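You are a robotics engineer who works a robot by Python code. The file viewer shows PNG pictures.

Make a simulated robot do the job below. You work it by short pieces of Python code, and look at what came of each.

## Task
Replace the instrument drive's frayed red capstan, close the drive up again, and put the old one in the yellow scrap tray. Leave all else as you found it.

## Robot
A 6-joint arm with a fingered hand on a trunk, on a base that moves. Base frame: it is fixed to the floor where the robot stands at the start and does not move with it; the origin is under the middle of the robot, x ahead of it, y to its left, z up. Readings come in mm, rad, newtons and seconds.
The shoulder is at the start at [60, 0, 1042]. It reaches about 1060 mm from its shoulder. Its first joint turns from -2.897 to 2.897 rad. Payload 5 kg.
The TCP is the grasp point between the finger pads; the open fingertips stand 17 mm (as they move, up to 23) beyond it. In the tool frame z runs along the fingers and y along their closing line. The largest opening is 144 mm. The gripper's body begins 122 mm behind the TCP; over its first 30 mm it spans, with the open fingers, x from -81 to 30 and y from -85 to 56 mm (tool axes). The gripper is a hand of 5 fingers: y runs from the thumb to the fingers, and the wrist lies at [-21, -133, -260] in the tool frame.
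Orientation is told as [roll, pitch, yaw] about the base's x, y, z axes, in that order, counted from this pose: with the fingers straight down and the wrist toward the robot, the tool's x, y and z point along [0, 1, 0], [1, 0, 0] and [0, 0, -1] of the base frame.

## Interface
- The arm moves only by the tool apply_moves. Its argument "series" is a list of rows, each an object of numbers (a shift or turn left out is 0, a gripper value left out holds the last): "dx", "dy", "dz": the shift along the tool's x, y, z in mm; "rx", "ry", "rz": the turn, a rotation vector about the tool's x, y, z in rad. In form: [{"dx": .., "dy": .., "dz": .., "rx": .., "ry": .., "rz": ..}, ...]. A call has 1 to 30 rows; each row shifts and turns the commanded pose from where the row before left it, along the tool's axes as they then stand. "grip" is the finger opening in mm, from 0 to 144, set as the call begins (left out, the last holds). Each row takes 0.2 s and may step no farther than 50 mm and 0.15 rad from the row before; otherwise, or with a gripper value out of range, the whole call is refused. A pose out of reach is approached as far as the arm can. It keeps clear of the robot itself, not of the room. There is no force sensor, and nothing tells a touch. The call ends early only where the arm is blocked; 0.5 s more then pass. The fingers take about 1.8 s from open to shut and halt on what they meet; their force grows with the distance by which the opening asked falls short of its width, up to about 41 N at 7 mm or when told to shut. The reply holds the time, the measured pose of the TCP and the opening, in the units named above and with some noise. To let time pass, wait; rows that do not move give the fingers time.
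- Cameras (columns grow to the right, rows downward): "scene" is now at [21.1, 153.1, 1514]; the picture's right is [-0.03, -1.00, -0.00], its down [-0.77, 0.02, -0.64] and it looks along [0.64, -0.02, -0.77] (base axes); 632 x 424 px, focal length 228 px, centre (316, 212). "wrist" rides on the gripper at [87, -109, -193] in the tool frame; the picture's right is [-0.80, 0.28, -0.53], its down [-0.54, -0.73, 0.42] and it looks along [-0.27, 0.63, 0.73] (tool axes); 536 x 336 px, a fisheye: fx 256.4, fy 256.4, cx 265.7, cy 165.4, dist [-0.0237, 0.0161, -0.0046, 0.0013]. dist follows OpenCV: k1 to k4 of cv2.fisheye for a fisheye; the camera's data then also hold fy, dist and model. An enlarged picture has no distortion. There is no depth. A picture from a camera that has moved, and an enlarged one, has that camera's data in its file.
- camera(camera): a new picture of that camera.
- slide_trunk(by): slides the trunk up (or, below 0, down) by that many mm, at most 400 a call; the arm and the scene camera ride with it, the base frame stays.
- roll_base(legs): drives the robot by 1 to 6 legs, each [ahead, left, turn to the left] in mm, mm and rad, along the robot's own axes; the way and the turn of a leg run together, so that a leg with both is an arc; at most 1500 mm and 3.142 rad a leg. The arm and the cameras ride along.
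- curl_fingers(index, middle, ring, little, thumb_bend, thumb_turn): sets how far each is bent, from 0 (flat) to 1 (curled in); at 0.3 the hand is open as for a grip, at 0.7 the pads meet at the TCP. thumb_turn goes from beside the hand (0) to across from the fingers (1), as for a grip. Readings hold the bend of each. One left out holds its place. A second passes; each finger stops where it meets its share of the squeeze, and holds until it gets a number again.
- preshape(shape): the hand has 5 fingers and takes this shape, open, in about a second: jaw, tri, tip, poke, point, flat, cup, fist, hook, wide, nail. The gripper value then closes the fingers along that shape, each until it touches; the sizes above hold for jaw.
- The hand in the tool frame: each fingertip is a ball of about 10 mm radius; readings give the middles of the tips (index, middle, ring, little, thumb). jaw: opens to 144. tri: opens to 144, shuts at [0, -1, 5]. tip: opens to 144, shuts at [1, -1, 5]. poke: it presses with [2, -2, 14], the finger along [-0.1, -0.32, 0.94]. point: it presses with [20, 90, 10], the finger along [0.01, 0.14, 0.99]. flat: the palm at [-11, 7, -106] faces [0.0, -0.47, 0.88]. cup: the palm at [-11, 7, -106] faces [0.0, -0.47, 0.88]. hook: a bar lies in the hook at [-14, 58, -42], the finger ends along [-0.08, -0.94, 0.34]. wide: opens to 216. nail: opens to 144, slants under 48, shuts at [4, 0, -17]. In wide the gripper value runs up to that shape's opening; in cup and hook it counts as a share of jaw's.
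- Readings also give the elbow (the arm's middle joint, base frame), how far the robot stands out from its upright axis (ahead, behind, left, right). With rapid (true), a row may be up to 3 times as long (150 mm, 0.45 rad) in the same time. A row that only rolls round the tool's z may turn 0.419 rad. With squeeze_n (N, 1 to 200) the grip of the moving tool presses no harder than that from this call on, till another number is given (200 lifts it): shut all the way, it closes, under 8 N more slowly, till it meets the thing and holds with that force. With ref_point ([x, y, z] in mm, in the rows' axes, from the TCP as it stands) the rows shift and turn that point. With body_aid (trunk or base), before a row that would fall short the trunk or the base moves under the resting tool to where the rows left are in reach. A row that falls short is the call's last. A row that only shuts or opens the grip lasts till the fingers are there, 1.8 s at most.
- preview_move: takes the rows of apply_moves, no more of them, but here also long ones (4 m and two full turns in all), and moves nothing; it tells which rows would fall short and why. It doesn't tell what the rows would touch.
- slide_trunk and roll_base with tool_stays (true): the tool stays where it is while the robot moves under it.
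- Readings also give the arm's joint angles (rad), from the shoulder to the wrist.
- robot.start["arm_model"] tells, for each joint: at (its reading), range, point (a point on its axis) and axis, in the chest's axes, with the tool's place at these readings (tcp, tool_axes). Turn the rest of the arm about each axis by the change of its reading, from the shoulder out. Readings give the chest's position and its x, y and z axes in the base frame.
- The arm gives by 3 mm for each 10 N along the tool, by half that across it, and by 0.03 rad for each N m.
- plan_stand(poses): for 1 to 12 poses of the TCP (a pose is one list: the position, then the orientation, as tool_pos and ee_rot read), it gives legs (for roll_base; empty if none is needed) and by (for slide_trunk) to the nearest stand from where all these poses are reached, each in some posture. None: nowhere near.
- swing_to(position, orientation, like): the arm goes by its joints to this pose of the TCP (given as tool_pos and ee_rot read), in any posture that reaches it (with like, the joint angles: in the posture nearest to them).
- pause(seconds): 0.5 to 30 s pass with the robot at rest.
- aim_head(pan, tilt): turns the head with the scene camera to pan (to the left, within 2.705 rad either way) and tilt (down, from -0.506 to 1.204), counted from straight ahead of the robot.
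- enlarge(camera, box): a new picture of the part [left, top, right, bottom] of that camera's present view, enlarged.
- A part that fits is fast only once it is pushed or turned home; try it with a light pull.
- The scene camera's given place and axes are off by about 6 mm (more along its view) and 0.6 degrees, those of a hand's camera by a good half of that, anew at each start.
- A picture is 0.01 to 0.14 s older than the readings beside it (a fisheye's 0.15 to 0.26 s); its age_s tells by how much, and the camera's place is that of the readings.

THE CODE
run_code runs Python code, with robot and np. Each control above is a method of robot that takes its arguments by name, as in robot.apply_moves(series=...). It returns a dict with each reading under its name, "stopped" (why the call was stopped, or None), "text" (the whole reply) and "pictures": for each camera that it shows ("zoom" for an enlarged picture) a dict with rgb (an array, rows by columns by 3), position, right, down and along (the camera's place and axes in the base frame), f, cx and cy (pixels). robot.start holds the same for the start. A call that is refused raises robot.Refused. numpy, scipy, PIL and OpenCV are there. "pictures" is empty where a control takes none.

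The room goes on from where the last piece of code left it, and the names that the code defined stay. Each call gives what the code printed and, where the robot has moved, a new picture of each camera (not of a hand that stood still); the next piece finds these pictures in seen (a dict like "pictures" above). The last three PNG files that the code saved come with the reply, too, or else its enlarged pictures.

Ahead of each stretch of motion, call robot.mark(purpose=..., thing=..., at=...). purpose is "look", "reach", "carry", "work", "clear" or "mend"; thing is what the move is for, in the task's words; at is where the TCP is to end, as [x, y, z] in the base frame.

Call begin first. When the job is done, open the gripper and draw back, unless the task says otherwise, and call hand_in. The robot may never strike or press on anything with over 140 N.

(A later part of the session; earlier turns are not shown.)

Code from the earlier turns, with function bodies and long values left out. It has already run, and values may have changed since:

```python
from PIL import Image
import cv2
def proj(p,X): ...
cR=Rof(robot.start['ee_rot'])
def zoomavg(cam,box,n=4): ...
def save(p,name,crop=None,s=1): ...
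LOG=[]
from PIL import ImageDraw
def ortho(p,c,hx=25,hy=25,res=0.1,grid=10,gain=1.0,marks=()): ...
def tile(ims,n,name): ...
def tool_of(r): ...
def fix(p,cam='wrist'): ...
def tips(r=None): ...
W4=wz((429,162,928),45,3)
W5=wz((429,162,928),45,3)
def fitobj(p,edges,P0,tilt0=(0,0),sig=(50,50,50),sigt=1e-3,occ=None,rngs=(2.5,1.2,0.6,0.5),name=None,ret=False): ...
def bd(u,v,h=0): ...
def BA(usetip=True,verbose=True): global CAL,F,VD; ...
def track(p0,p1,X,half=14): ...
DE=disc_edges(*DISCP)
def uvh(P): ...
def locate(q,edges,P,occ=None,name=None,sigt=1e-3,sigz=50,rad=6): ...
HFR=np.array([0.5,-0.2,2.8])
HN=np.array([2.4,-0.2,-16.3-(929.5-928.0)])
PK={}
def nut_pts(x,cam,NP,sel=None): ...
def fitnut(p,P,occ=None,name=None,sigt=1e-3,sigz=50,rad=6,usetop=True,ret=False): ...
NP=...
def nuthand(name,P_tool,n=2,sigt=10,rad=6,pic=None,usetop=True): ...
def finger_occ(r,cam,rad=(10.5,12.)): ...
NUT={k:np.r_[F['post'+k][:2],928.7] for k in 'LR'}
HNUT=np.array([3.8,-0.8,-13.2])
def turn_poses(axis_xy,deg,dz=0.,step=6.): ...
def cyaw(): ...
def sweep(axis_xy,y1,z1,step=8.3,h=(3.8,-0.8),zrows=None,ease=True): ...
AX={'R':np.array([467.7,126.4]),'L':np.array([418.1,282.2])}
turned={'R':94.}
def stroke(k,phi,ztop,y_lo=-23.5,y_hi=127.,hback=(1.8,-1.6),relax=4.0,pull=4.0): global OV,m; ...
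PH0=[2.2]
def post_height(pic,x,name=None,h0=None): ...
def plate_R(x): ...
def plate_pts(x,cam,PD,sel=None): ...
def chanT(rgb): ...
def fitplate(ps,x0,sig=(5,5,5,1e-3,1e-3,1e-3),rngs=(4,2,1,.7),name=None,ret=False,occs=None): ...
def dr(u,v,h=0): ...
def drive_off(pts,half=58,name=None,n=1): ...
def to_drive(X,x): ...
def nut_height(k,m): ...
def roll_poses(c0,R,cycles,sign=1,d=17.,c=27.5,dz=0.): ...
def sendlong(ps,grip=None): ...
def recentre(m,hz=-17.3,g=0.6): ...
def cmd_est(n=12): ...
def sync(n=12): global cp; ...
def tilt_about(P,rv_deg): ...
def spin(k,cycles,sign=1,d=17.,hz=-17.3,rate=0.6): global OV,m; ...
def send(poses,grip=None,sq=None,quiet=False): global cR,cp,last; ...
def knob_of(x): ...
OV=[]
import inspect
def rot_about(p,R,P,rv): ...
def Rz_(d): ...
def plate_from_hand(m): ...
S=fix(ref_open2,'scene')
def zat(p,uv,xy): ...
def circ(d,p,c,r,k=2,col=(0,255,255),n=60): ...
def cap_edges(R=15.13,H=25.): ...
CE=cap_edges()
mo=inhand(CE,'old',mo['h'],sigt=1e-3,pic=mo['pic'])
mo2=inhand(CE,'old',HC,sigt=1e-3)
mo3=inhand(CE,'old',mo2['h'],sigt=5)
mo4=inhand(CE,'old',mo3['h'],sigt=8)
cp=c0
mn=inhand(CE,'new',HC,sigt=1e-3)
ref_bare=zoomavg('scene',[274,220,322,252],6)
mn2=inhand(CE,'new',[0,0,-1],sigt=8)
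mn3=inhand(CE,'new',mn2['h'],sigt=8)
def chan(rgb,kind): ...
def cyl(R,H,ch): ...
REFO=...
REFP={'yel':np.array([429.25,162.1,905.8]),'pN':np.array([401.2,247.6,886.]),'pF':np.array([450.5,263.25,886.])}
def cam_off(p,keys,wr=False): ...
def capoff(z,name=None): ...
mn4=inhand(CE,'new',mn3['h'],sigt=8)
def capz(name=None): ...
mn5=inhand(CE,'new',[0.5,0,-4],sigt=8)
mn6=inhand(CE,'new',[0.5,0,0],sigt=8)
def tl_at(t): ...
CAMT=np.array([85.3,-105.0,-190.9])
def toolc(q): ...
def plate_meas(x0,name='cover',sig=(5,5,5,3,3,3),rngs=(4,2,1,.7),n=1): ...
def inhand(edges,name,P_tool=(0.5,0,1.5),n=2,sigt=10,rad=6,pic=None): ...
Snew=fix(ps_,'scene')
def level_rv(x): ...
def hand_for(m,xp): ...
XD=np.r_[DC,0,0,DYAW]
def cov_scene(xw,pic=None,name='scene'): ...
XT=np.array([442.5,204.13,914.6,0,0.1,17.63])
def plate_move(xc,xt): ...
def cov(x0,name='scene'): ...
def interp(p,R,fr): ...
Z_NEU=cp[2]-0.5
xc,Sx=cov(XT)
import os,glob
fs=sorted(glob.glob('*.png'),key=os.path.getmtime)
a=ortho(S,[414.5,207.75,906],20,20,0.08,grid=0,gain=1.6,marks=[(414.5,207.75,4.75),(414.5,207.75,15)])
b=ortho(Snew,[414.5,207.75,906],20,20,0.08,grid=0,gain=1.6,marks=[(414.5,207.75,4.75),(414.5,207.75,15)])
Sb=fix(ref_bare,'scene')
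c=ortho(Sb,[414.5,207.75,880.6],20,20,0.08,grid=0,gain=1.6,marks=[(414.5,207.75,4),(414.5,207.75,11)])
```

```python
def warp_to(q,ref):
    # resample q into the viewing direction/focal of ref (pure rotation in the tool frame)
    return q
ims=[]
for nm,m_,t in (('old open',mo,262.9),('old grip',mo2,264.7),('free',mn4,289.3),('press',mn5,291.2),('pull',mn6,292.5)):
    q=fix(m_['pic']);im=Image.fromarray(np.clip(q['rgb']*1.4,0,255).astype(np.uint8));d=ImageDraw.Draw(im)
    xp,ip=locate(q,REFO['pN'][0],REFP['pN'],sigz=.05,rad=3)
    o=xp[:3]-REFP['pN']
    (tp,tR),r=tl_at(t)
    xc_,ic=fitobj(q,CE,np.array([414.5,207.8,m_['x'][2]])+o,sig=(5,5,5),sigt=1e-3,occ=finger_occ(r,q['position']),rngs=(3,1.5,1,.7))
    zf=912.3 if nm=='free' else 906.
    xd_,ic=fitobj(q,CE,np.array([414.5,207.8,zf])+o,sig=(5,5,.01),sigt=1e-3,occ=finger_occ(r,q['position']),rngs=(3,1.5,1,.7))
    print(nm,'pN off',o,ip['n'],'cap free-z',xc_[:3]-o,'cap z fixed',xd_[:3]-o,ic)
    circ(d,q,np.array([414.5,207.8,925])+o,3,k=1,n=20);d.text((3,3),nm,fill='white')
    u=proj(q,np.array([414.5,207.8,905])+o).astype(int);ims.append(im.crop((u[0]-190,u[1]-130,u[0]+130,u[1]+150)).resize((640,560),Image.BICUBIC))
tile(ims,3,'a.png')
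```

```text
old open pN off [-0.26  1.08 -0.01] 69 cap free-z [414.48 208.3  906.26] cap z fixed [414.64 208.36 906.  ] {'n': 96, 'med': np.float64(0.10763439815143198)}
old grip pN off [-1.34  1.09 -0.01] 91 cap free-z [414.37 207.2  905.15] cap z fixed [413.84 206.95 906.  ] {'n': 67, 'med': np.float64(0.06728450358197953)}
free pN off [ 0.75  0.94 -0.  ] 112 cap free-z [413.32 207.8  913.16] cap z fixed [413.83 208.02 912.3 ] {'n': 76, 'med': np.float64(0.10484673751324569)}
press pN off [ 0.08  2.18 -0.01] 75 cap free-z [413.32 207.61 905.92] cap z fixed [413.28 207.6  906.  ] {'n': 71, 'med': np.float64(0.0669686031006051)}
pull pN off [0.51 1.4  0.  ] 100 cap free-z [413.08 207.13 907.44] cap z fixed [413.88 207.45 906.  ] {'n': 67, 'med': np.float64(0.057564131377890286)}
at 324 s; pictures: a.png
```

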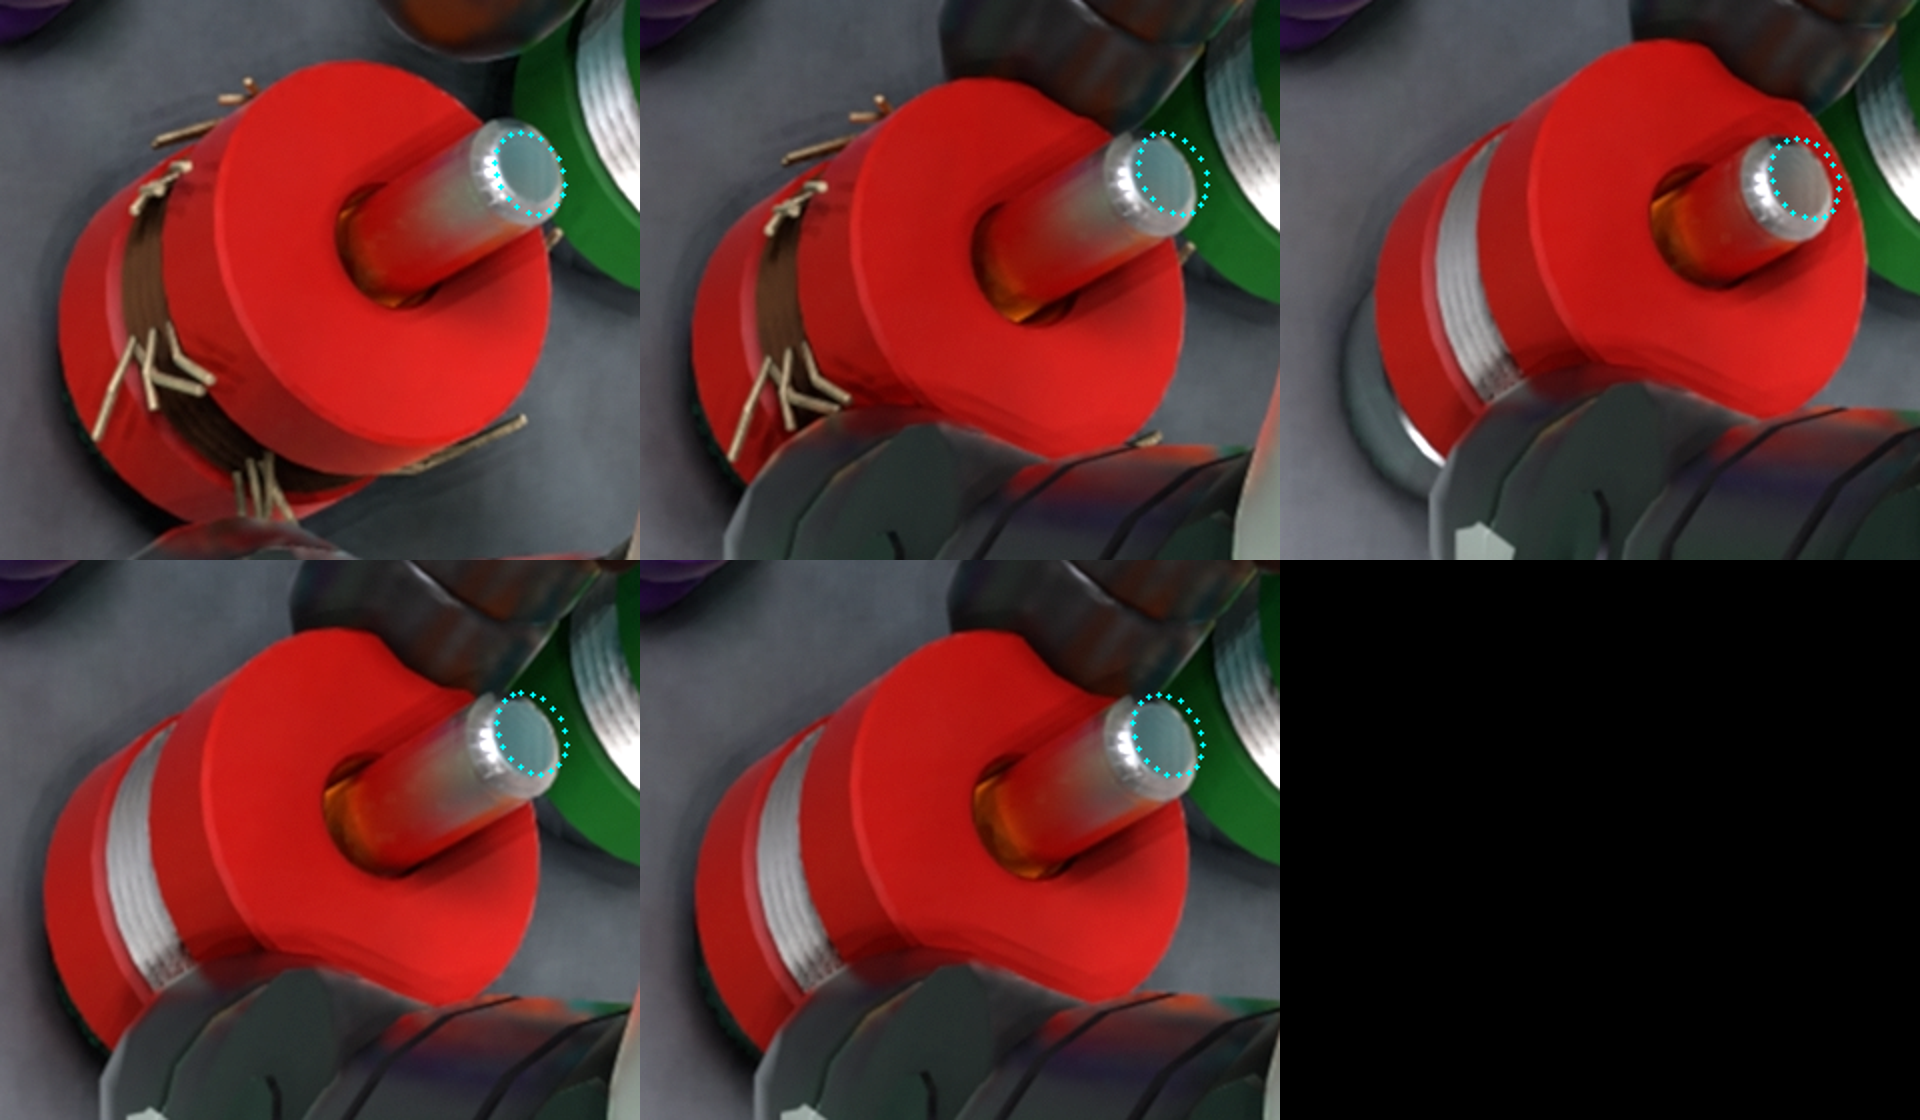

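```python
for nm,m_,t in (('old open',mo,262.9),('old grip',mo2,264.7),('old lifted',mo3,266.5),('old tray',mo4,271.0),('new open',mn,278.3),('new lifted',mn2,281.6),('new hover',mn3,285.1),('free',mn4,289.3),('press',mn5,291.2),('pull',mn6,292.5)):
    (tp,tR),r=tl_at(t);q=fix(m_['pic']);tpc=q['position']-tR@CAMT
    x_,ic=fitobj(q,CE[:2],m_['x'][:3],sig=(5,5,5),sigt=1e-3,occ=finger_occ(r,q['position'],rad=(13,14)),rngs=(1.5,1,.7))
    h=tR.T@(x_[:3]-tpc);c=tR.T@(x_[:3]-q['position']);h0=h+c/c[2]*(0-h[0])*0
    print(nm,h,'on ray at x=0.5:',h+c/c[0]*(0.5-h[0]),ic['n'])
for L in LOG:
    r=L['r']
    if r['t']<110: print(r['t'],L['cp'].round(1),(np.array(r['tool_pos'])-L['cp']).round(1),r['opening'],r.get('shape'),r['fingertips'][0],r['fingertips'][4])
```

```text
old open [ 1.7   0.87 -0.57] on ray at x=0.5: [0.5  2.4  2.17] 62
old grip [-0.54  0.67 -0.7 ] on ray at x=0.5: [ 0.5  -0.61 -3.01] 44
old lifted [-0.26  0.6  -1.88] on ray at x=0.5: [ 0.5  -0.34 -3.56] 48
old tray [ 0.06 -0.15 -1.04] on ray at x=0.5: [ 0.5  -0.69 -2.01] 48
new open [ 1.    0.39 -0.22] on ray at x=0.5: [0.5  1.02 0.93] 67
new lifted [ 0.68 -0.16  0.63] on ray at x=0.5: [0.5  0.07 1.05] 44
new hover [ 1.19 -0.19  0.12] on ray at x=0.5: [0.5  0.66 1.68] 46
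free [ 0.86 -0.64 -0.44] on ray at x=0.5: [ 0.5  -0.2   0.37] 46
press [ 1.77  0.43 -0.77] on ray at x=0.5: [0.5  2.03 2.12] 42
pull [ 2.27  0.31 -0.03] on ray at x=0.5: [0.5  2.55 4.03] 40
0.9 [ 461.9 -236.9 1052.7] [-0.1 -0.1  0.3] 139.9 tip [-0.2, 75.5, 5.0] [-0.4, -83.3, 2.7]
3.2 [ 440.   20. 1045.] [ 1.2 -0.8 -1.3] 43.7 tip [0.0, 33.1, 6.7] [-0.9, -35.0, 4.0]
5.2 [425. 163. 985.] [ 1.1  0.3 -0.4] 44.2 tip [0.0, 33.1, 6.7] [-0.9, -35.0, 4.0]
6.7 [428.9 162.1 936.7] [-0.2  2.6 -0.1] 44.2 tip [-0.7, 32.0, 5.9] [-0.9, -35.0, 4.0]
8.2 [429.6 162.1 932.4] [-0.1  1.  -2.3] 41.4 tip [0.2, 30.2, 5.2] [0.8, -30.5, 4.7]
9.9 [429.6 162.1 932.4] [ 0.4 -0.4 -1.7] 23.4 tip [3.3, 19.1, 6.1] [0.6, -23.8, 4.1]
11.7 [429.6 162.1 962.4] [-1.  -0.6 -0.7] 22.6 tip [1.2, 18.7, 4.7] [2.3, -24.2, 3.0]
14.4 [588.5   4.6 873.3] [0.8 0.  3.3] 22.2 tip [0.2, 18.9, 4.9] [-0.8, -23.8, 3.2]
14.9 [588.5   4.6 870.8] [0.6 1.4 3.9] 22.8 tip [0.2, 18.9, 4.9] [-1.7, -23.2, 2.7]
17.1 [588.5   4.6 910.8] [-0.8 -0.4 -2. ] 37.7 tip [0.3, 28.4, 6.2] [-1.4, -30.9, 3.5]
19.9 [464.3 224.4 933.4] [-0.1  0.4 -0.1] 37.7 tip [0.3, 28.4, 6.2] [-1.4, -30.9, 3.5]
20.2 [464.5 224.8 932.1] [-0.7  1.7  1.3] 37.7 tip [0.3, 28.4, 6.2] [-1.4, -30.9, 3.5]
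21.3 [464.5 224.8 932.1] [-0.4  2.   1. ] 20.6 tip [1.7, 20.7, 5.5] [0.2, -22.1, 3.8]
23.1 [464.5 224.8 964.1] [-0.9  0.8 -1.1] 14.1 tip [2.8, 6.3, 1.6] [1.1, -9.4, 0.5]
27.2 [550.2  58.9 882.7] [ 0.6 -0.7  0.6] 14.4 tip [2.8, 6.3, 1.6] [1.1, -9.4, 0.5]
27.9 [550.2  58.9 879.9] [ 0.2 -0.6  3.2] 14.2 tip [2.9, 8.5, 2.8] [0.6, -9.4, 1.7]
30.1 [546.2  61.9 921.9] [ 1.   1.1 -1.4] 38.7 tip [0.1, 29.9, 5.4] [-0.1, -31.0, 5.2]
33.5 [415.2 209.  955.4] [-0.4  0.6 -0.4] 38.8 tip [0.1, 29.9, 5.4] [-0.1, -31.0, 5.2]
34.7 [414.2 209.1 931.5] [ 0.5  0.6 -2.4] 38.8 tip [0.1, 29.9, 5.4] [-0.1, -31.0, 5.2]
35.2 [415.3 206.9 931.9] [-0.1  1.1 -1.1] 38.8 tip [0.1, 29.9, 5.4] [-0.1, -31.0, 5.2]
35.7 [415.3 206.9 931.9] [-0.1  1.1 -1.1] 38.8 tip [0.1, 29.9, 5.4] [-0.1, -31.0, 5.2]
37.2 [415.3 206.9 931.9] [ 0.3  0.9 -1.4] 21.3 tip [0.7, 19.9, 6.2] [-0.2, -22.4, 4.0]
39.0 [415.3 206.9 961.9] [-1.1  1.  -1.9] 20.5 tip [3.8, 20.2, 5.9] [1.2, -21.6, 3.8]
42.0 [564.5  25.6 876. ] [ 1.7 -0.4 -1.4] 20.6 tip [3.8, 20.2, 5.9] [5.1, -22.3, 3.7]
42.5 [564.5  25.6 874.8] [ 1.6 -0.2 -0.6] 20.6 tip [3.8, 20.2, 5.9] [5.1, -22.3, 3.7]
44.9 [564.5  25.6 914.8] [-0.4 -1.1 -0.7] 39.8 tip [0.4, 29.6, 5.8] [0.1, -29.7, 3.3]
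47.3 [479.1 177.6 936.3] [-0.8  1.4 -1.5] 39.8 tip [0.4, 29.6, 5.8] [0.1, -29.7, 3.3]
48.0 [479.6 177.5 933.4] [ 0.2  0.6 -1.6] 39.8 tip [0.4, 29.6, 5.8] [0.1, -29.7, 3.3]
49.5 [479.6 177.5 933.4] [-0.9 -0.3 -0.1] 23.5 tip [0.1, 20.6, 4.8] [-0.4, -21.4, 3.7]
50.8 [479.6 177.5 939.9] [-0.4  0.  -0.2] 17.2 tip [1.4, 13.6, 4.6] [1.2, -10.8, 2.1]
52.1 [479.6 177.5 943.9] [-0.1 -0.5  0.4] 1.4 tip [1.6, 12.7, 6.3] [0.6, -11.5, 4.3]
52.9 [479.6 177.5 953.9] [-0.9 -0.6 -1.8] 30.7 tip [-0.5, 25.7, 5.9] [0.2, -26.2, 4.2]
53.8 [479.6 177.5 953.9] [-0.8 -0.5 -2. ] 133.4 nail [0.5, 77.5, 4.9] [-0.4, -81.8, 3.4]
56.0 [479.6 177.5 953.9] [-0.8 -0.5 -2. ] 38.9 nail [2.7, 30.6, -16.0] [2.1, -31.0, -16.3]
58.1 [482.7 178.1 913.2] [-1.2  1.  -0.2] 38.5 nail [2.7, 30.6, -16.0] [2.3, -30.9, -17.0]
58.8 [482.9 176.3 912.4] [-0.3 -1.2  0.2] 38.5 nail [2.7, 30.6, -16.0] [2.3, -30.9, -17.0]
60.3 [482.9 176.3 912.4] [-1.2 -0.2 -0.3] 20.1 nail [4.1, 18.3, -15.6] [3.7, -22.4, -18.4]
61.5 [482.9 176.3 919.4] [-1.5 -0.1 -3.7] 17.5 nail [5.4, 19.3, -15.2] [2.9, -21.5, -18.4]
62.6 [482.9 176.3 923.9] [-0.6 -1.6 -2.5] 17.2 nail [5.4, 19.3, -15.2] [3.7, -22.5, -17.1]
66.3 [589.4 -42.3 859.2] [-0.3 -1.  -1. ] 17.3 nail [5.4, 19.3, -15.2] [3.3, -23.1, -17.7]
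66.9 [591.1 -41.7 857.7] [-0.5 -0.5  0.7] 17.7 nail [5.2, 17.8, -14.8] [5.0, -23.4, -18.2]
69.4 [591.1 -41.7 897.7] [ 0.3 -2.  -2.5] 38.0 nail [2.5, 28.9, -16.0] [3.1, -30.3, -16.9]
72.1 [470.4 123.6 920.5] [0.6 0.8 0.8] 38.0 nail [2.5, 28.9, -16.0] [3.1, -30.3, -16.9]
72.8 [470.4 123.6 914.5] [-0.8  1.4  0.5] 38.0 nail [2.5, 28.9, -16.0] [3.1, -30.3, -16.9]
74.1 [470.4 123.6 914.5] [-0.4  1.6  0.6] 21.2 nail [4.1, 19.1, -15.7] [4.1, -23.3, -18.6]
75.5 [470.4 123.6 922.5] [-1.   0.9 -5.9] 17.0 nail [2.8, 20.1, -15.4] [2.4, -21.2, -16.9]
76.4 [470.4 123.6 925.5] [-0.1 -0.6 -6. ] 16.3 nail [2.7, 20.2, -14.2] [2.4, -21.2, -16.9]
77.1 [470.4 123.6 919.5] [-0.  -0.5 -0.5] 16.7 nail [2.5, 20.0, -14.9] [2.4, -21.2, -16.9]
78.8 [471.5 124.9 919.5] [0.4 0.2 0.3] 17.4 nail [4.0, 20.0, -14.6] [2.6, -21.7, -18.4]
80.8 [471.3 128.9 921. ] [-1.1  1.1 -1.8] 17.2 nail [3.8, 18.6, -15.5] [3.2, -22.5, -17.4]
82.1 [470.9 129.5 923.9] [-1.   0.7 -4.3] 16.7 nail [3.8, 18.6, -15.5] [3.2, -22.5, -17.4]
82.8 [470.9 129.5 919.9] [-1.   0.8 -0.6] 17.4 nail [3.8, 18.6, -15.5] [3.2, -22.5, -17.4]
89.0 [466.9 122.6 916. ] [-1.2 -0.9  0. ] 38.7 nail [2.3, 29.3, -16.7] [1.9, -30.2, -18.1]
89.5 [468.6 124.  916. ] [-1.4 -0.4 -0.5] 38.7 nail [2.3, 29.3, -16.7] [1.9, -30.2, -18.1]
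91.2 [468.6 124.  916. ] [-1.6 -0.9 -0.3] 19.6 nail [3.9, 19.1, -16.5] [2.6, -22.9, -17.9]
96.4 [470.3 129.3 918.8] [-0.5  0.8 -1.5] 18.0 nail [4.9, 19.4, -14.8] [2.4, -22.1, -18.3]
97.1 [470.3 129.3 921.6] [-0.8  0.6 -3.9] 17.4 nail [4.9, 19.4, -14.8] [1.9, -22.0, -16.3]
103.5 [468.5 124.1 916.5] [ 0.2  0.4 -1.8] 38.4 nail [3.2, 28.2, -16.3] [2.0, -29.7, -17.7]
105.2 [468.5 124.1 916.5] [-0.2  0.1 -1.7] 20.2 nail [3.9, 19.6, -16.2] [2.4, -23.6, -17.6]
at 324 s; pictures: none, as the robot has not moved
```

```python
TL=[(L['r']['t'],tool_of(L['r'])) for L in LOG]
def when(p):
    pos=np.array(p['position']);d=[np.linalg.norm(tp+tR@np.array([87,-109,-193])-pos) for t,(tp,tR) in TL];i=np.argsort(d)[:3];return [(TL[j][0],round(d[j],1)) for j in i]
def walk(o,name,dep=0):
    if isinstance(o,dict) and 'rgb' in o:
        if o['position'][2]<1400: print(name,o['rgb'].shape[:2],round(o['f']),when(o))
    elif isinstance(o,dict) and dep<2:
        for k,v in o.items(): walk(v,f'{name}[{k!r}]',dep+1)
    elif isinstance(o,(list,tuple)) and dep<2 and len(o)<40:
        for k,v in enumerate(o): walk(v,f'{name}[{k}]',dep+1)
for k in ['W0','W1','W1b','W1d','W1f','W2','W2b','W2d','W2l','W3','W4','W5','W6','W7','W7h','W8','W9','Wa','Wal','War','Wb','Wbl','Wbr','Wk','Wn','Wp','Wq','PIC_FL','PIC_NR','VIEWS','GR','HFR','h0','h1','wA','wB','z1','z2','z3']:
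    walk(globals()[k],k)
```

```text
W0 (336, 536) 256 [(0.9, np.float64(2.4)), (311.7, np.float64(170.7)), (303.8, np.float64(173.7))]
W1 (336, 536) 256 [(3.2, np.float64(1.9)), (52.9, np.float64(101.9)), (56.0, np.float64(102.1))]
W1b (536, 536) 884 [(3.2, np.float64(1.9)), (52.9, np.float64(101.9)), (56.0, np.float64(102.1))]
W1d (536, 536) 439 [(3.2, np.float64(1.9)), (52.9, np.float64(101.9)), (56.0, np.float64(102.1))]
W1f (536, 536) 950 [(3.2, np.float64(1.9)), (52.9, np.float64(101.9)), (56.0, np.float64(102.1))]
W2 (336, 536) 256 [(5.2, np.float64(1.1)), (11.7, np.float64(48.8)), (6.7, np.float64(52.8))]
W2b (536, 536) 1396 [(5.2, np.float64(1.1)), (11.7, np.float64(48.8)), (6.7, np.float64(52.8))]
W2d (536, 536) 921 [(5.2, np.float64(1.1)), (11.7, np.float64(48.8)), (6.7, np.float64(52.8))]
W2l (536, 536) 800 [(5.2, np.float64(1.1)), (11.7, np.float64(48.8)), (6.7, np.float64(52.8))]
W3 (536, 536) 1407 [(6.7, np.float64(1.7)), (9.9, np.float64(38.6)), (8.2, np.float64(38.7))]
W4 (536, 536) 1409 [(8.2, np.float64(1.1)), (9.9, np.float64(1.3)), (11.7, np.float64(31.5))]
W5 (536, 536) 1407 [(9.9, np.float64(1.6)), (8.2, np.float64(2.3)), (11.7, np.float64(31.1))]
W6 (536, 536) 1403 [(11.7, np.float64(1.5)), (9.9, np.float64(33.5)), (8.2, np.float64(33.5))]
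W7 (536, 536) 477 [(14.9, np.float64(1.4)), (14.4, np.float64(1.8)), (17.1, np.float64(32.0))]
W7h (536, 536) 1590 [(14.9, np.float64(1.4)), (14.4, np.float64(1.8)), (17.1, np.float64(32.0))]
W8 (536, 536) 477 [(14.9, np.float64(1.4)), (14.4, np.float64(1.4)), (17.1, np.float64(31.7))]
W9 (536, 536) 1409 [(19.9, np.float64(1.1)), (20.2, np.float64(1.7)), (21.3, np.float64(2.2))]
Wa (536, 536) 994 [(33.5, np.float64(2.3)), (39.0, np.float64(5.5)), (286.2, np.float64(18.4))]
Wal (536, 536) 1464 [(33.5, np.float64(2.3)), (39.0, np.float64(5.5)), (286.2, np.float64(18.4))]
War (536, 536) 1056 [(33.5, np.float64(2.3)), (39.0, np.float64(5.5)), (286.2, np.float64(18.4))]
Wb (536, 536) 1010 [(37.2, np.float64(1.7)), (35.2, np.float64(1.8)), (35.7, np.float64(1.8))]
Wbl (536, 536) 1464 [(37.2, np.float64(1.7)), (35.2, np.float64(1.8)), (35.7, np.float64(1.8))]
Wbr (536, 536) 1054 [(37.2, np.float64(1.7)), (35.2, np.float64(1.8)), (35.7, np.float64(1.8))]
Wk (536, 536) 1400 [(239.0, np.float64(1.7)), (249.8, np.float64(2.3)), (244.1, np.float64(6.9))]
Wn (536, 536) 903 [(66.3, np.float64(1.2)), (66.9, np.float64(2.0)), (69.4, np.float64(36.2))]
Wp (536, 536) 954 [(66.3, np.float64(1.2)), (66.9, np.float64(2.0)), (69.4, np.float64(36.2))]
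Wq (536, 536) 1432 [(231.4, np.float64(3.3)), (232.0, np.float64(3.5)), (234.3, np.float64(43.4))]
PIC_FL (536, 536) 1334 [(30.1, np.float64(3.1)), (27.2, np.float64(36.7)), (27.9, np.float64(37.0))]
PIC_NR (536, 536) 1537 [(17.1, np.float64(1.8)), (14.4, np.float64(32.9)), (14.9, np.float64(34.4))]
GR['NR']['pic'] (536, 536) 1407 [(9.9, np.float64(1.6)), (8.2, np.float64(2.3)), (11.7, np.float64(31.1))]
wA (536, 536) 496 [(0.9, np.float64(2.4)), (311.7, np.float64(170.7)), (303.8, np.float64(173.7))]
wB (536, 536) 253 [(0.9, np.float64(2.4)), (311.7, np.float64(170.7)), (303.8, np.float64(173.7))]
z3 (536, 536) 253 [(0.9, np.float64(2.4)), (311.7, np.float64(170.7)), (303.8, np.float64(173.7))]
at 324 s; pictures: none, as the robot has not moved
```

```python
ims=[]
for nm,p,t in (('open',W4,8.2),('grip',W5,9.9)):
    q=fix(p);(tp,tR),r=tl_at(t);oc=finger_occ(r,q['position'])
    for k in ('NR','NL','FL','FR'):
        try:
            x,i_=locate(q,DE,np.array([F[k][0],F[k][1],929.5]),oc,None,sigz=.01,rad=4);print(nm,k,x[:2]-F[k][:2],i_)
        except Exception as e: print(nm,k,'fail')
    ims.append(Image.fromarray(np.clip(q['rgb']*1.3,0,255).astype(np.uint8)))
tile(ims,2,'a.png')
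save(zoomavg('scene',[165,125,325,250],3),'b.png',s=2)
```

```text
open NR [1.1  0.45] {'n': 148, 'med': np.float64(0.042612372749742077)}
open NL [1.17 0.66] {'n': 61, 'med': np.float64(0.029096840580017685)}
few edges
open FL fail
open FR [1.36 0.48] {'n': 41, 'med': np.float64(0.02381854551231084)}
grip NR [ 1.11 -0.67] {'n': 111, 'med': np.float64(0.035433584452360695)}
grip NL [ 1.28 -0.55] {'n': 68, 'med': np.float64(0.03614711691972954)}
few edges
grip FL fail
grip FR [ 1.28 -0.72] {'n': 41, 'med': np.float64(0.02761941798792056)}
at 324 s; pictures: a.png, b.png
```

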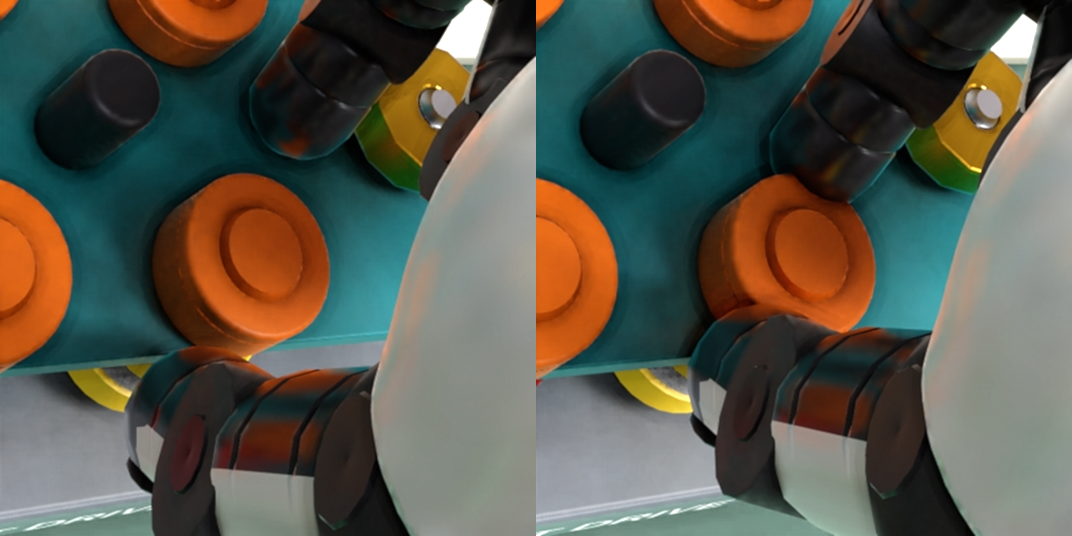

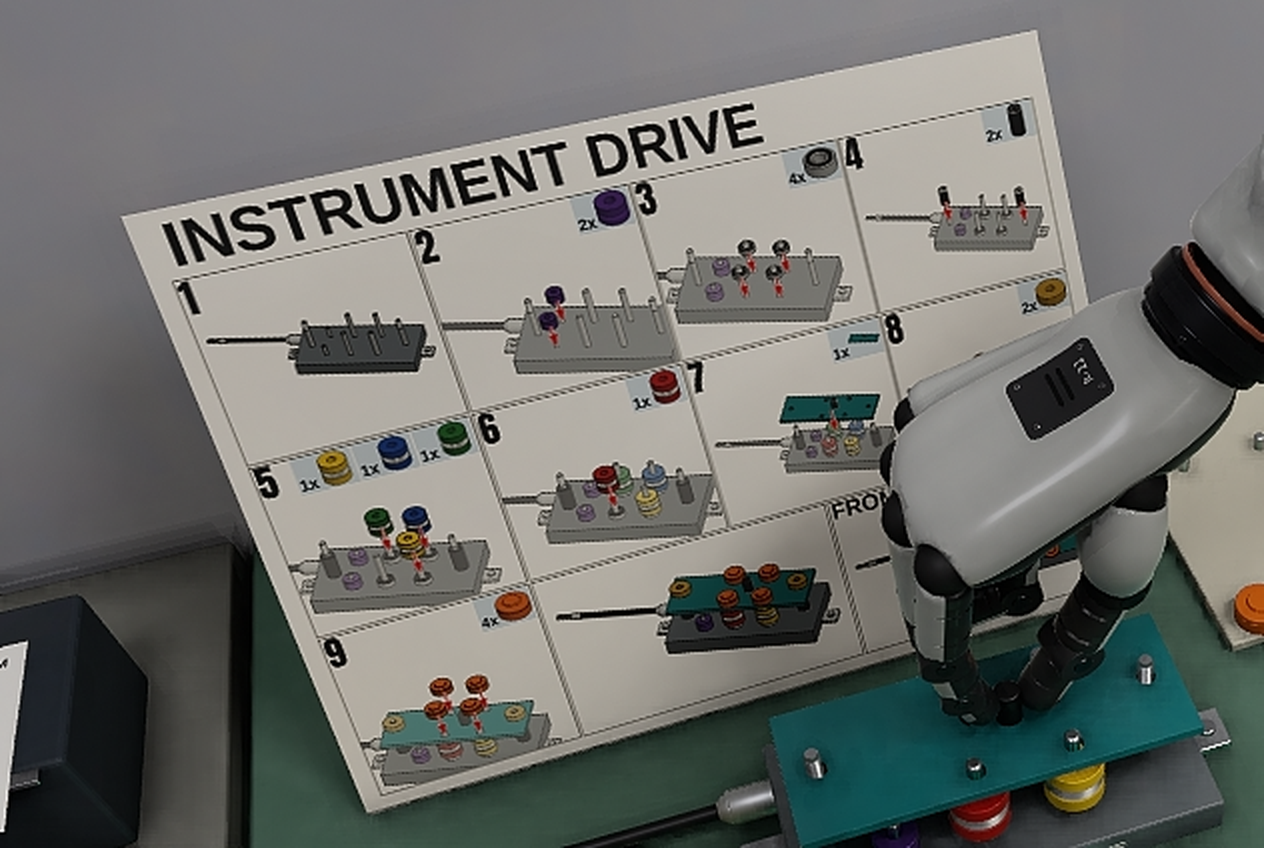

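```python
GE=cyl(15.13,25,'grn');GP=np.array([F['FL'][0],F['FL'][1],905.9])
res_={}
def patch(q,c,h,res=0.05):
    return np.asarray(ortho(q,c,h,h,res,grid=0)).astype(np.float32)
def shift(a,b,mask=None,mode=cv2.MOTION_TRANSLATION):
    W=np.eye(2,3,dtype=np.float32);ga=a.sum(2) if a.ndim==3 else a;gb=b.sum(2) if b.ndim==3 else b
    s,_=cv2.phaseCorrelate(ga.astype(np.float64),gb.astype(np.float64));W[0,2],W[1,2]=s
    cc,W=cv2.findTransformECC(ga,gb,W,mode,(3,200,1e-6),mask,5);return cc,W
qa,qb=fix(mo['pic']),fix(mo2['pic'])
ims=[]
for nm,c,h in (('shaft top',[414.5,208.5,924.5],4.5),('pN pin',[401.5,248.5,890],7),('green',[452,221,893],6),('cap far rim',[424,200,906],7),('cap left rim',[408,219,906],6),('tufts',[399.5,204,893],6),('tufts2',[404,220,893],5)):
    a,b=patch(qa,c,h),patch(qb,c,h)
    try:
        cc,W=shift(a,b);print(nm,'dx %.2f dy %.2f cc %.3f'%(-W[1,2]*.05,-W[0,2]*.05,cc))
    except Exception as e: print(nm,'fail')
    ims+= [Image.fromarray(a.astype(np.uint8)),Image.fromarray(b.astype(np.uint8))]
tile(ims,6,'a.png')
for nm,q,t in (('open',qa,262.9),('grip',qb,264.7)):
    (tp,tR),r=tl_at(t);oc=finger_occ(r,q['position'],rad=(12,13))
    x,i_=fitobj(q,CE[:2],[414.3,208.5,906],sig=(5,5,.01),occ=oc);g,j_=locate(q,GE[1:2],GP,oc,sigz=.01,rad=3);print(nm,x[:2],i_,g[:2]-GP[:2],j_)
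```

```text
shaft top dx -2.25 dy -0.78 cc 0.983
pN pin dx -1.77 dy -0.93 cc 0.995
green dx -2.21 dy -0.92 cc 0.895
cap far rim dx -2.05 dy -1.06 cc 0.919
cap left rim dx -0.13 dy -1.99 cc 0.196
tufts dx -1.74 dy -1.28 cc 0.887
tufts2 fail
open [414.35 209.44] {'n': 63, 'med': np.float64(0.08942922231884429)} [-0.11  1.58] {'n': 20, 'med': np.float64(0.03382020692408968)}
grip [412.48 208.13] {'n': 47, 'med': np.float64(0.05644013124049415)} [-2.47  0.86] {'n': 14, 'med': np.float64(0.02131359524651177)}
at 324 s; pictures: a.png
```

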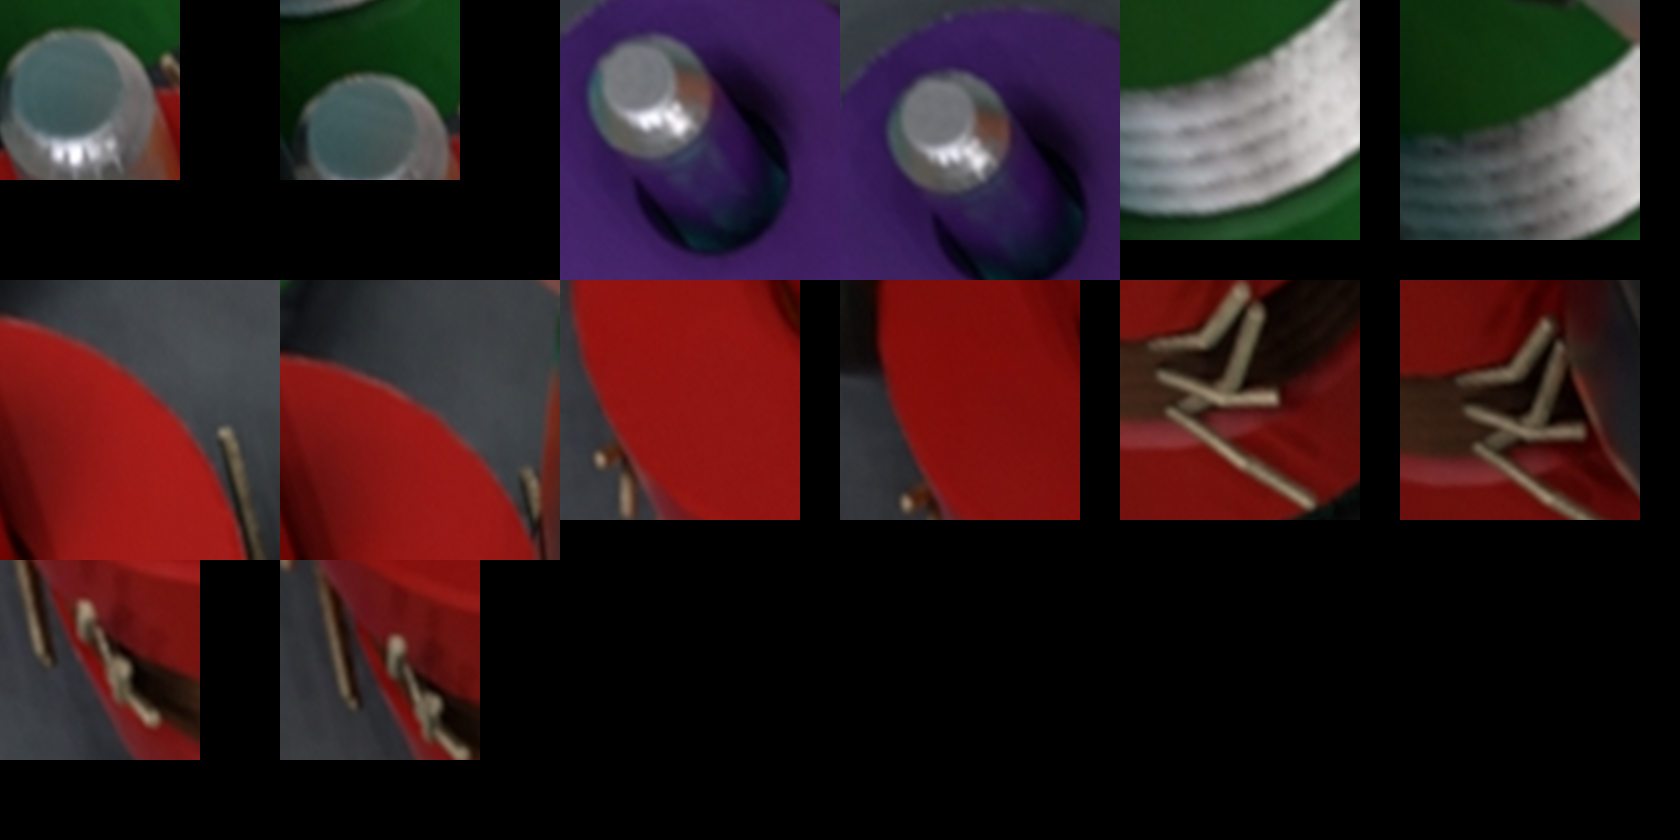

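```python
d_=np.array([-0.45,0.3,0])
send([(np.array([cp[0],cp[1],z])+d_,cR) for z in (Z_NEU+1.2,Z_NEU-0.3,Z_NEU-1.2,Z_NEU-1.2)])
OV.clear();xc,Sx=cov(XT)
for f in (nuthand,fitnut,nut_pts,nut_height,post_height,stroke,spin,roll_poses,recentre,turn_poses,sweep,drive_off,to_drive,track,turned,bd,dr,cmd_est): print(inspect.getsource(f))
print(HNUT,NUT,NP,AX,PK,PH0,HN,HFR)
```

```text
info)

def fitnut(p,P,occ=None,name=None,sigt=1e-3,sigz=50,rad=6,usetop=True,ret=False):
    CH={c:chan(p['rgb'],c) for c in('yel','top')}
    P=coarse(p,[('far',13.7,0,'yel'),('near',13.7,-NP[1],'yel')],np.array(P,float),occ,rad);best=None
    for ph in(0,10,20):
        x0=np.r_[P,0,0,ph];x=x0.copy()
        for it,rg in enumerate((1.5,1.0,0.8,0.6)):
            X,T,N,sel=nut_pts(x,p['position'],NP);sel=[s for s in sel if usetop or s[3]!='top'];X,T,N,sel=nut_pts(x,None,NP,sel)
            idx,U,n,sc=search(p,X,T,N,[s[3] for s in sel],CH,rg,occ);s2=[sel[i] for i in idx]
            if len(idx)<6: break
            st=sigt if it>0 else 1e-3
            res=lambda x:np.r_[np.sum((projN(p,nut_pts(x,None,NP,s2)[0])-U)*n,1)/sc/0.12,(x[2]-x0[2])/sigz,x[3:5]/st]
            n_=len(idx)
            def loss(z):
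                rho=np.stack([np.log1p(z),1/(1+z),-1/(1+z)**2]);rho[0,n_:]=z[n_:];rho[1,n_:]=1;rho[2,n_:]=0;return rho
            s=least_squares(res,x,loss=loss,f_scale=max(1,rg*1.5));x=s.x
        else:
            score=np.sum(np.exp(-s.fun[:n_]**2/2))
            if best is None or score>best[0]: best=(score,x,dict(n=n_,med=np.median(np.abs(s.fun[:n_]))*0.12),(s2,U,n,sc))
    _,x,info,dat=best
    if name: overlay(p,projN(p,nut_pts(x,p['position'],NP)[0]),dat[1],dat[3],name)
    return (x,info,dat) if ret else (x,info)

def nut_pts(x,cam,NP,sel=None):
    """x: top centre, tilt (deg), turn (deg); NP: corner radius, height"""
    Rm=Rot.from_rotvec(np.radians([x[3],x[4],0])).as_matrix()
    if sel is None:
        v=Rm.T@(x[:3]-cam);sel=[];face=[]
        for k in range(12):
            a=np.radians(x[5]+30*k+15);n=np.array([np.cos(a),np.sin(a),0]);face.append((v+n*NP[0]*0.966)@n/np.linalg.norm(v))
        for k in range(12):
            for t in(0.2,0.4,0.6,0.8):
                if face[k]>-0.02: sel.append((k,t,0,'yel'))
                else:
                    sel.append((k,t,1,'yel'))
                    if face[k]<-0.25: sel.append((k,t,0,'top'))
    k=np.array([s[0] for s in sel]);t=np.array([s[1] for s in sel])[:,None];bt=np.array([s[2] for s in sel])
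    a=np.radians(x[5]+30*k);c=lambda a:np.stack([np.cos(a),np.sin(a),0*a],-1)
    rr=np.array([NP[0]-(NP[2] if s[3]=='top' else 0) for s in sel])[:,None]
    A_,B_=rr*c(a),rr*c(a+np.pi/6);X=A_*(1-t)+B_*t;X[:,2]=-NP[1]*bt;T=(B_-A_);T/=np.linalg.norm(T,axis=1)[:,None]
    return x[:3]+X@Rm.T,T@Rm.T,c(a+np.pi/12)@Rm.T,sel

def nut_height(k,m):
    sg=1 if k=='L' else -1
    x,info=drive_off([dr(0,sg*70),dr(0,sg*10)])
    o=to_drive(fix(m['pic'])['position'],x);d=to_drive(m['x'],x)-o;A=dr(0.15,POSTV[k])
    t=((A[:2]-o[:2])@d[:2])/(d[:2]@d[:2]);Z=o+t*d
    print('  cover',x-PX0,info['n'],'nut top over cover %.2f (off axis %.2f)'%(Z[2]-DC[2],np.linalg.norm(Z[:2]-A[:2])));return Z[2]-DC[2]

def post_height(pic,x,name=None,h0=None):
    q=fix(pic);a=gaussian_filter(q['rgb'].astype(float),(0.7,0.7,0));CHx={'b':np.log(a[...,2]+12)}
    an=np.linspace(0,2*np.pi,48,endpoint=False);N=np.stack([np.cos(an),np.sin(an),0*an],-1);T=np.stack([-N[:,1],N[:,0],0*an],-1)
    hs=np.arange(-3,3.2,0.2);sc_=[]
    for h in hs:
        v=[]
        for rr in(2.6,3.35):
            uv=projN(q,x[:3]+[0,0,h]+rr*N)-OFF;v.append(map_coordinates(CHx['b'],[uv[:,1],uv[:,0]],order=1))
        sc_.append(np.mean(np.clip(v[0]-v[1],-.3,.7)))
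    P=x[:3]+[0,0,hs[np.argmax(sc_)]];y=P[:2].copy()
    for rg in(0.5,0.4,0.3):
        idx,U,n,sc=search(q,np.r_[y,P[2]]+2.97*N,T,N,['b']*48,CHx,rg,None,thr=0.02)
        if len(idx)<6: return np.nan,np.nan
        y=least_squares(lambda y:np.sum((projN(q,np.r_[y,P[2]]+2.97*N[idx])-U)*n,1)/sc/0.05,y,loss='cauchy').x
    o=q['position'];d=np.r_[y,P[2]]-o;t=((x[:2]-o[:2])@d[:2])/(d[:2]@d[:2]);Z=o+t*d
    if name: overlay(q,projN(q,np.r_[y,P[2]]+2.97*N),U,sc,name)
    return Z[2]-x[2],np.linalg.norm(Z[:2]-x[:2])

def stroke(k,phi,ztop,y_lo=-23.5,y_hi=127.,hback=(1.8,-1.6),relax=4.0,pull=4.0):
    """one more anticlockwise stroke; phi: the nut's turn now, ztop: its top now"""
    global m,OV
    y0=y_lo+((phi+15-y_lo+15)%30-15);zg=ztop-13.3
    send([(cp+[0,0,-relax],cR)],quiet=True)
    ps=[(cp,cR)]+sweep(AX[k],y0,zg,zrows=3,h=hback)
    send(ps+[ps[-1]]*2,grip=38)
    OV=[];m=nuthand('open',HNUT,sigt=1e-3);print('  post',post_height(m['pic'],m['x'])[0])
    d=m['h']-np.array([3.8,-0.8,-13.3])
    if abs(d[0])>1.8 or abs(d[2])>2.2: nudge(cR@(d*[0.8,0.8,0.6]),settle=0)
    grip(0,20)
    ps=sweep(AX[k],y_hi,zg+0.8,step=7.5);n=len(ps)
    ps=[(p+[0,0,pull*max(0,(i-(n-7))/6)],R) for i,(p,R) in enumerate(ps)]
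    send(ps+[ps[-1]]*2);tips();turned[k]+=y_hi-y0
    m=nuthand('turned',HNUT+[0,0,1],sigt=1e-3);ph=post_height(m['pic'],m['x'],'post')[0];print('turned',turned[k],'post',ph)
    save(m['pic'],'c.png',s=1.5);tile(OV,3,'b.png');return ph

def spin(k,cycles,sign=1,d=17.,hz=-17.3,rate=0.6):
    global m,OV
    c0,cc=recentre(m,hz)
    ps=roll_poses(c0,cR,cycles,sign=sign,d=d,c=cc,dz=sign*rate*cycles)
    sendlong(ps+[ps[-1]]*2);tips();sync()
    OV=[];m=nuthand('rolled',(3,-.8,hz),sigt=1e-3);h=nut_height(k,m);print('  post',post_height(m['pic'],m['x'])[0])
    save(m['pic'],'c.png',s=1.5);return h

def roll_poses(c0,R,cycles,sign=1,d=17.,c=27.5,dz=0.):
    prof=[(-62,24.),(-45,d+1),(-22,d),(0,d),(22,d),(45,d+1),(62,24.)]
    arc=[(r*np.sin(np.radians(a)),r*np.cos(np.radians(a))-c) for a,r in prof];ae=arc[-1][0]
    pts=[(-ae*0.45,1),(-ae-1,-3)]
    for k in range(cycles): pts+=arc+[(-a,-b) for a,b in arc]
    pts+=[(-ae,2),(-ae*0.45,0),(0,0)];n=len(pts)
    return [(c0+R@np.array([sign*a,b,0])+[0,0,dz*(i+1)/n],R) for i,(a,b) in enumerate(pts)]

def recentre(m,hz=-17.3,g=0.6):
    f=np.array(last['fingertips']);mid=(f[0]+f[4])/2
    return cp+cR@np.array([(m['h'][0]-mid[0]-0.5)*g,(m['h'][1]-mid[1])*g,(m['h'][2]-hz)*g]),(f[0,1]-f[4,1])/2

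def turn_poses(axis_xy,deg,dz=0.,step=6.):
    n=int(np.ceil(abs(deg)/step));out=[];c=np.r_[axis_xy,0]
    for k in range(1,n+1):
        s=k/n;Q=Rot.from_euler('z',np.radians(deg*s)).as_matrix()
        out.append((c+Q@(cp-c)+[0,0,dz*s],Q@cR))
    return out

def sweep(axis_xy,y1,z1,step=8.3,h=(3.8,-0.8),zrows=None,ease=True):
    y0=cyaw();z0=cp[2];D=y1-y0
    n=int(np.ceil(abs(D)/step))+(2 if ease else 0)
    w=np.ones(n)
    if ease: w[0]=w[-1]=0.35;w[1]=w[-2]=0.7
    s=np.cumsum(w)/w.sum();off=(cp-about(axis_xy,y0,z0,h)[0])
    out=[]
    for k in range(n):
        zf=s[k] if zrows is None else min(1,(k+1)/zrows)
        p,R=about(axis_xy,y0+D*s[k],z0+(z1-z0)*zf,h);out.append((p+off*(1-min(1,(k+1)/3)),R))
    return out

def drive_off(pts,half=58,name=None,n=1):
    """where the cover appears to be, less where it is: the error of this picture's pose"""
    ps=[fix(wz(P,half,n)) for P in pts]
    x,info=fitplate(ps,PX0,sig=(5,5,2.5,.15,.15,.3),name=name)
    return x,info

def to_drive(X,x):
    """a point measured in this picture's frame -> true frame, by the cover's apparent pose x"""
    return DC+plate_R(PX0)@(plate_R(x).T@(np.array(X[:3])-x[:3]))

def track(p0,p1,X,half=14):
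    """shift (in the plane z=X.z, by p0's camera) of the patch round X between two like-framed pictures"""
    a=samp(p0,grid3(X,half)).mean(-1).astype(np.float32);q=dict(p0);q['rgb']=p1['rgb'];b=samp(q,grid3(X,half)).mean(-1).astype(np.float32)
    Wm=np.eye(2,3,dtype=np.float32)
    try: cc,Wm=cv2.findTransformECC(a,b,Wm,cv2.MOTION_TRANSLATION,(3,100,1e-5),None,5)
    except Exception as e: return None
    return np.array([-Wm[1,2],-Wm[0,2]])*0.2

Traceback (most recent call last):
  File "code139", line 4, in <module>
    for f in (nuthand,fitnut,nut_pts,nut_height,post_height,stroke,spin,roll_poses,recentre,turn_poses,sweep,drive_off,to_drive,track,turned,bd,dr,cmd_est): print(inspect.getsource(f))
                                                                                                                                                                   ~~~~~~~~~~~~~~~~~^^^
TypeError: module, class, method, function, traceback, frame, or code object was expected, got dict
at 325 s; pictures: scene, wrist, 1300_zoom.png, 1301_zoom.png, 1302_zoom.png
```

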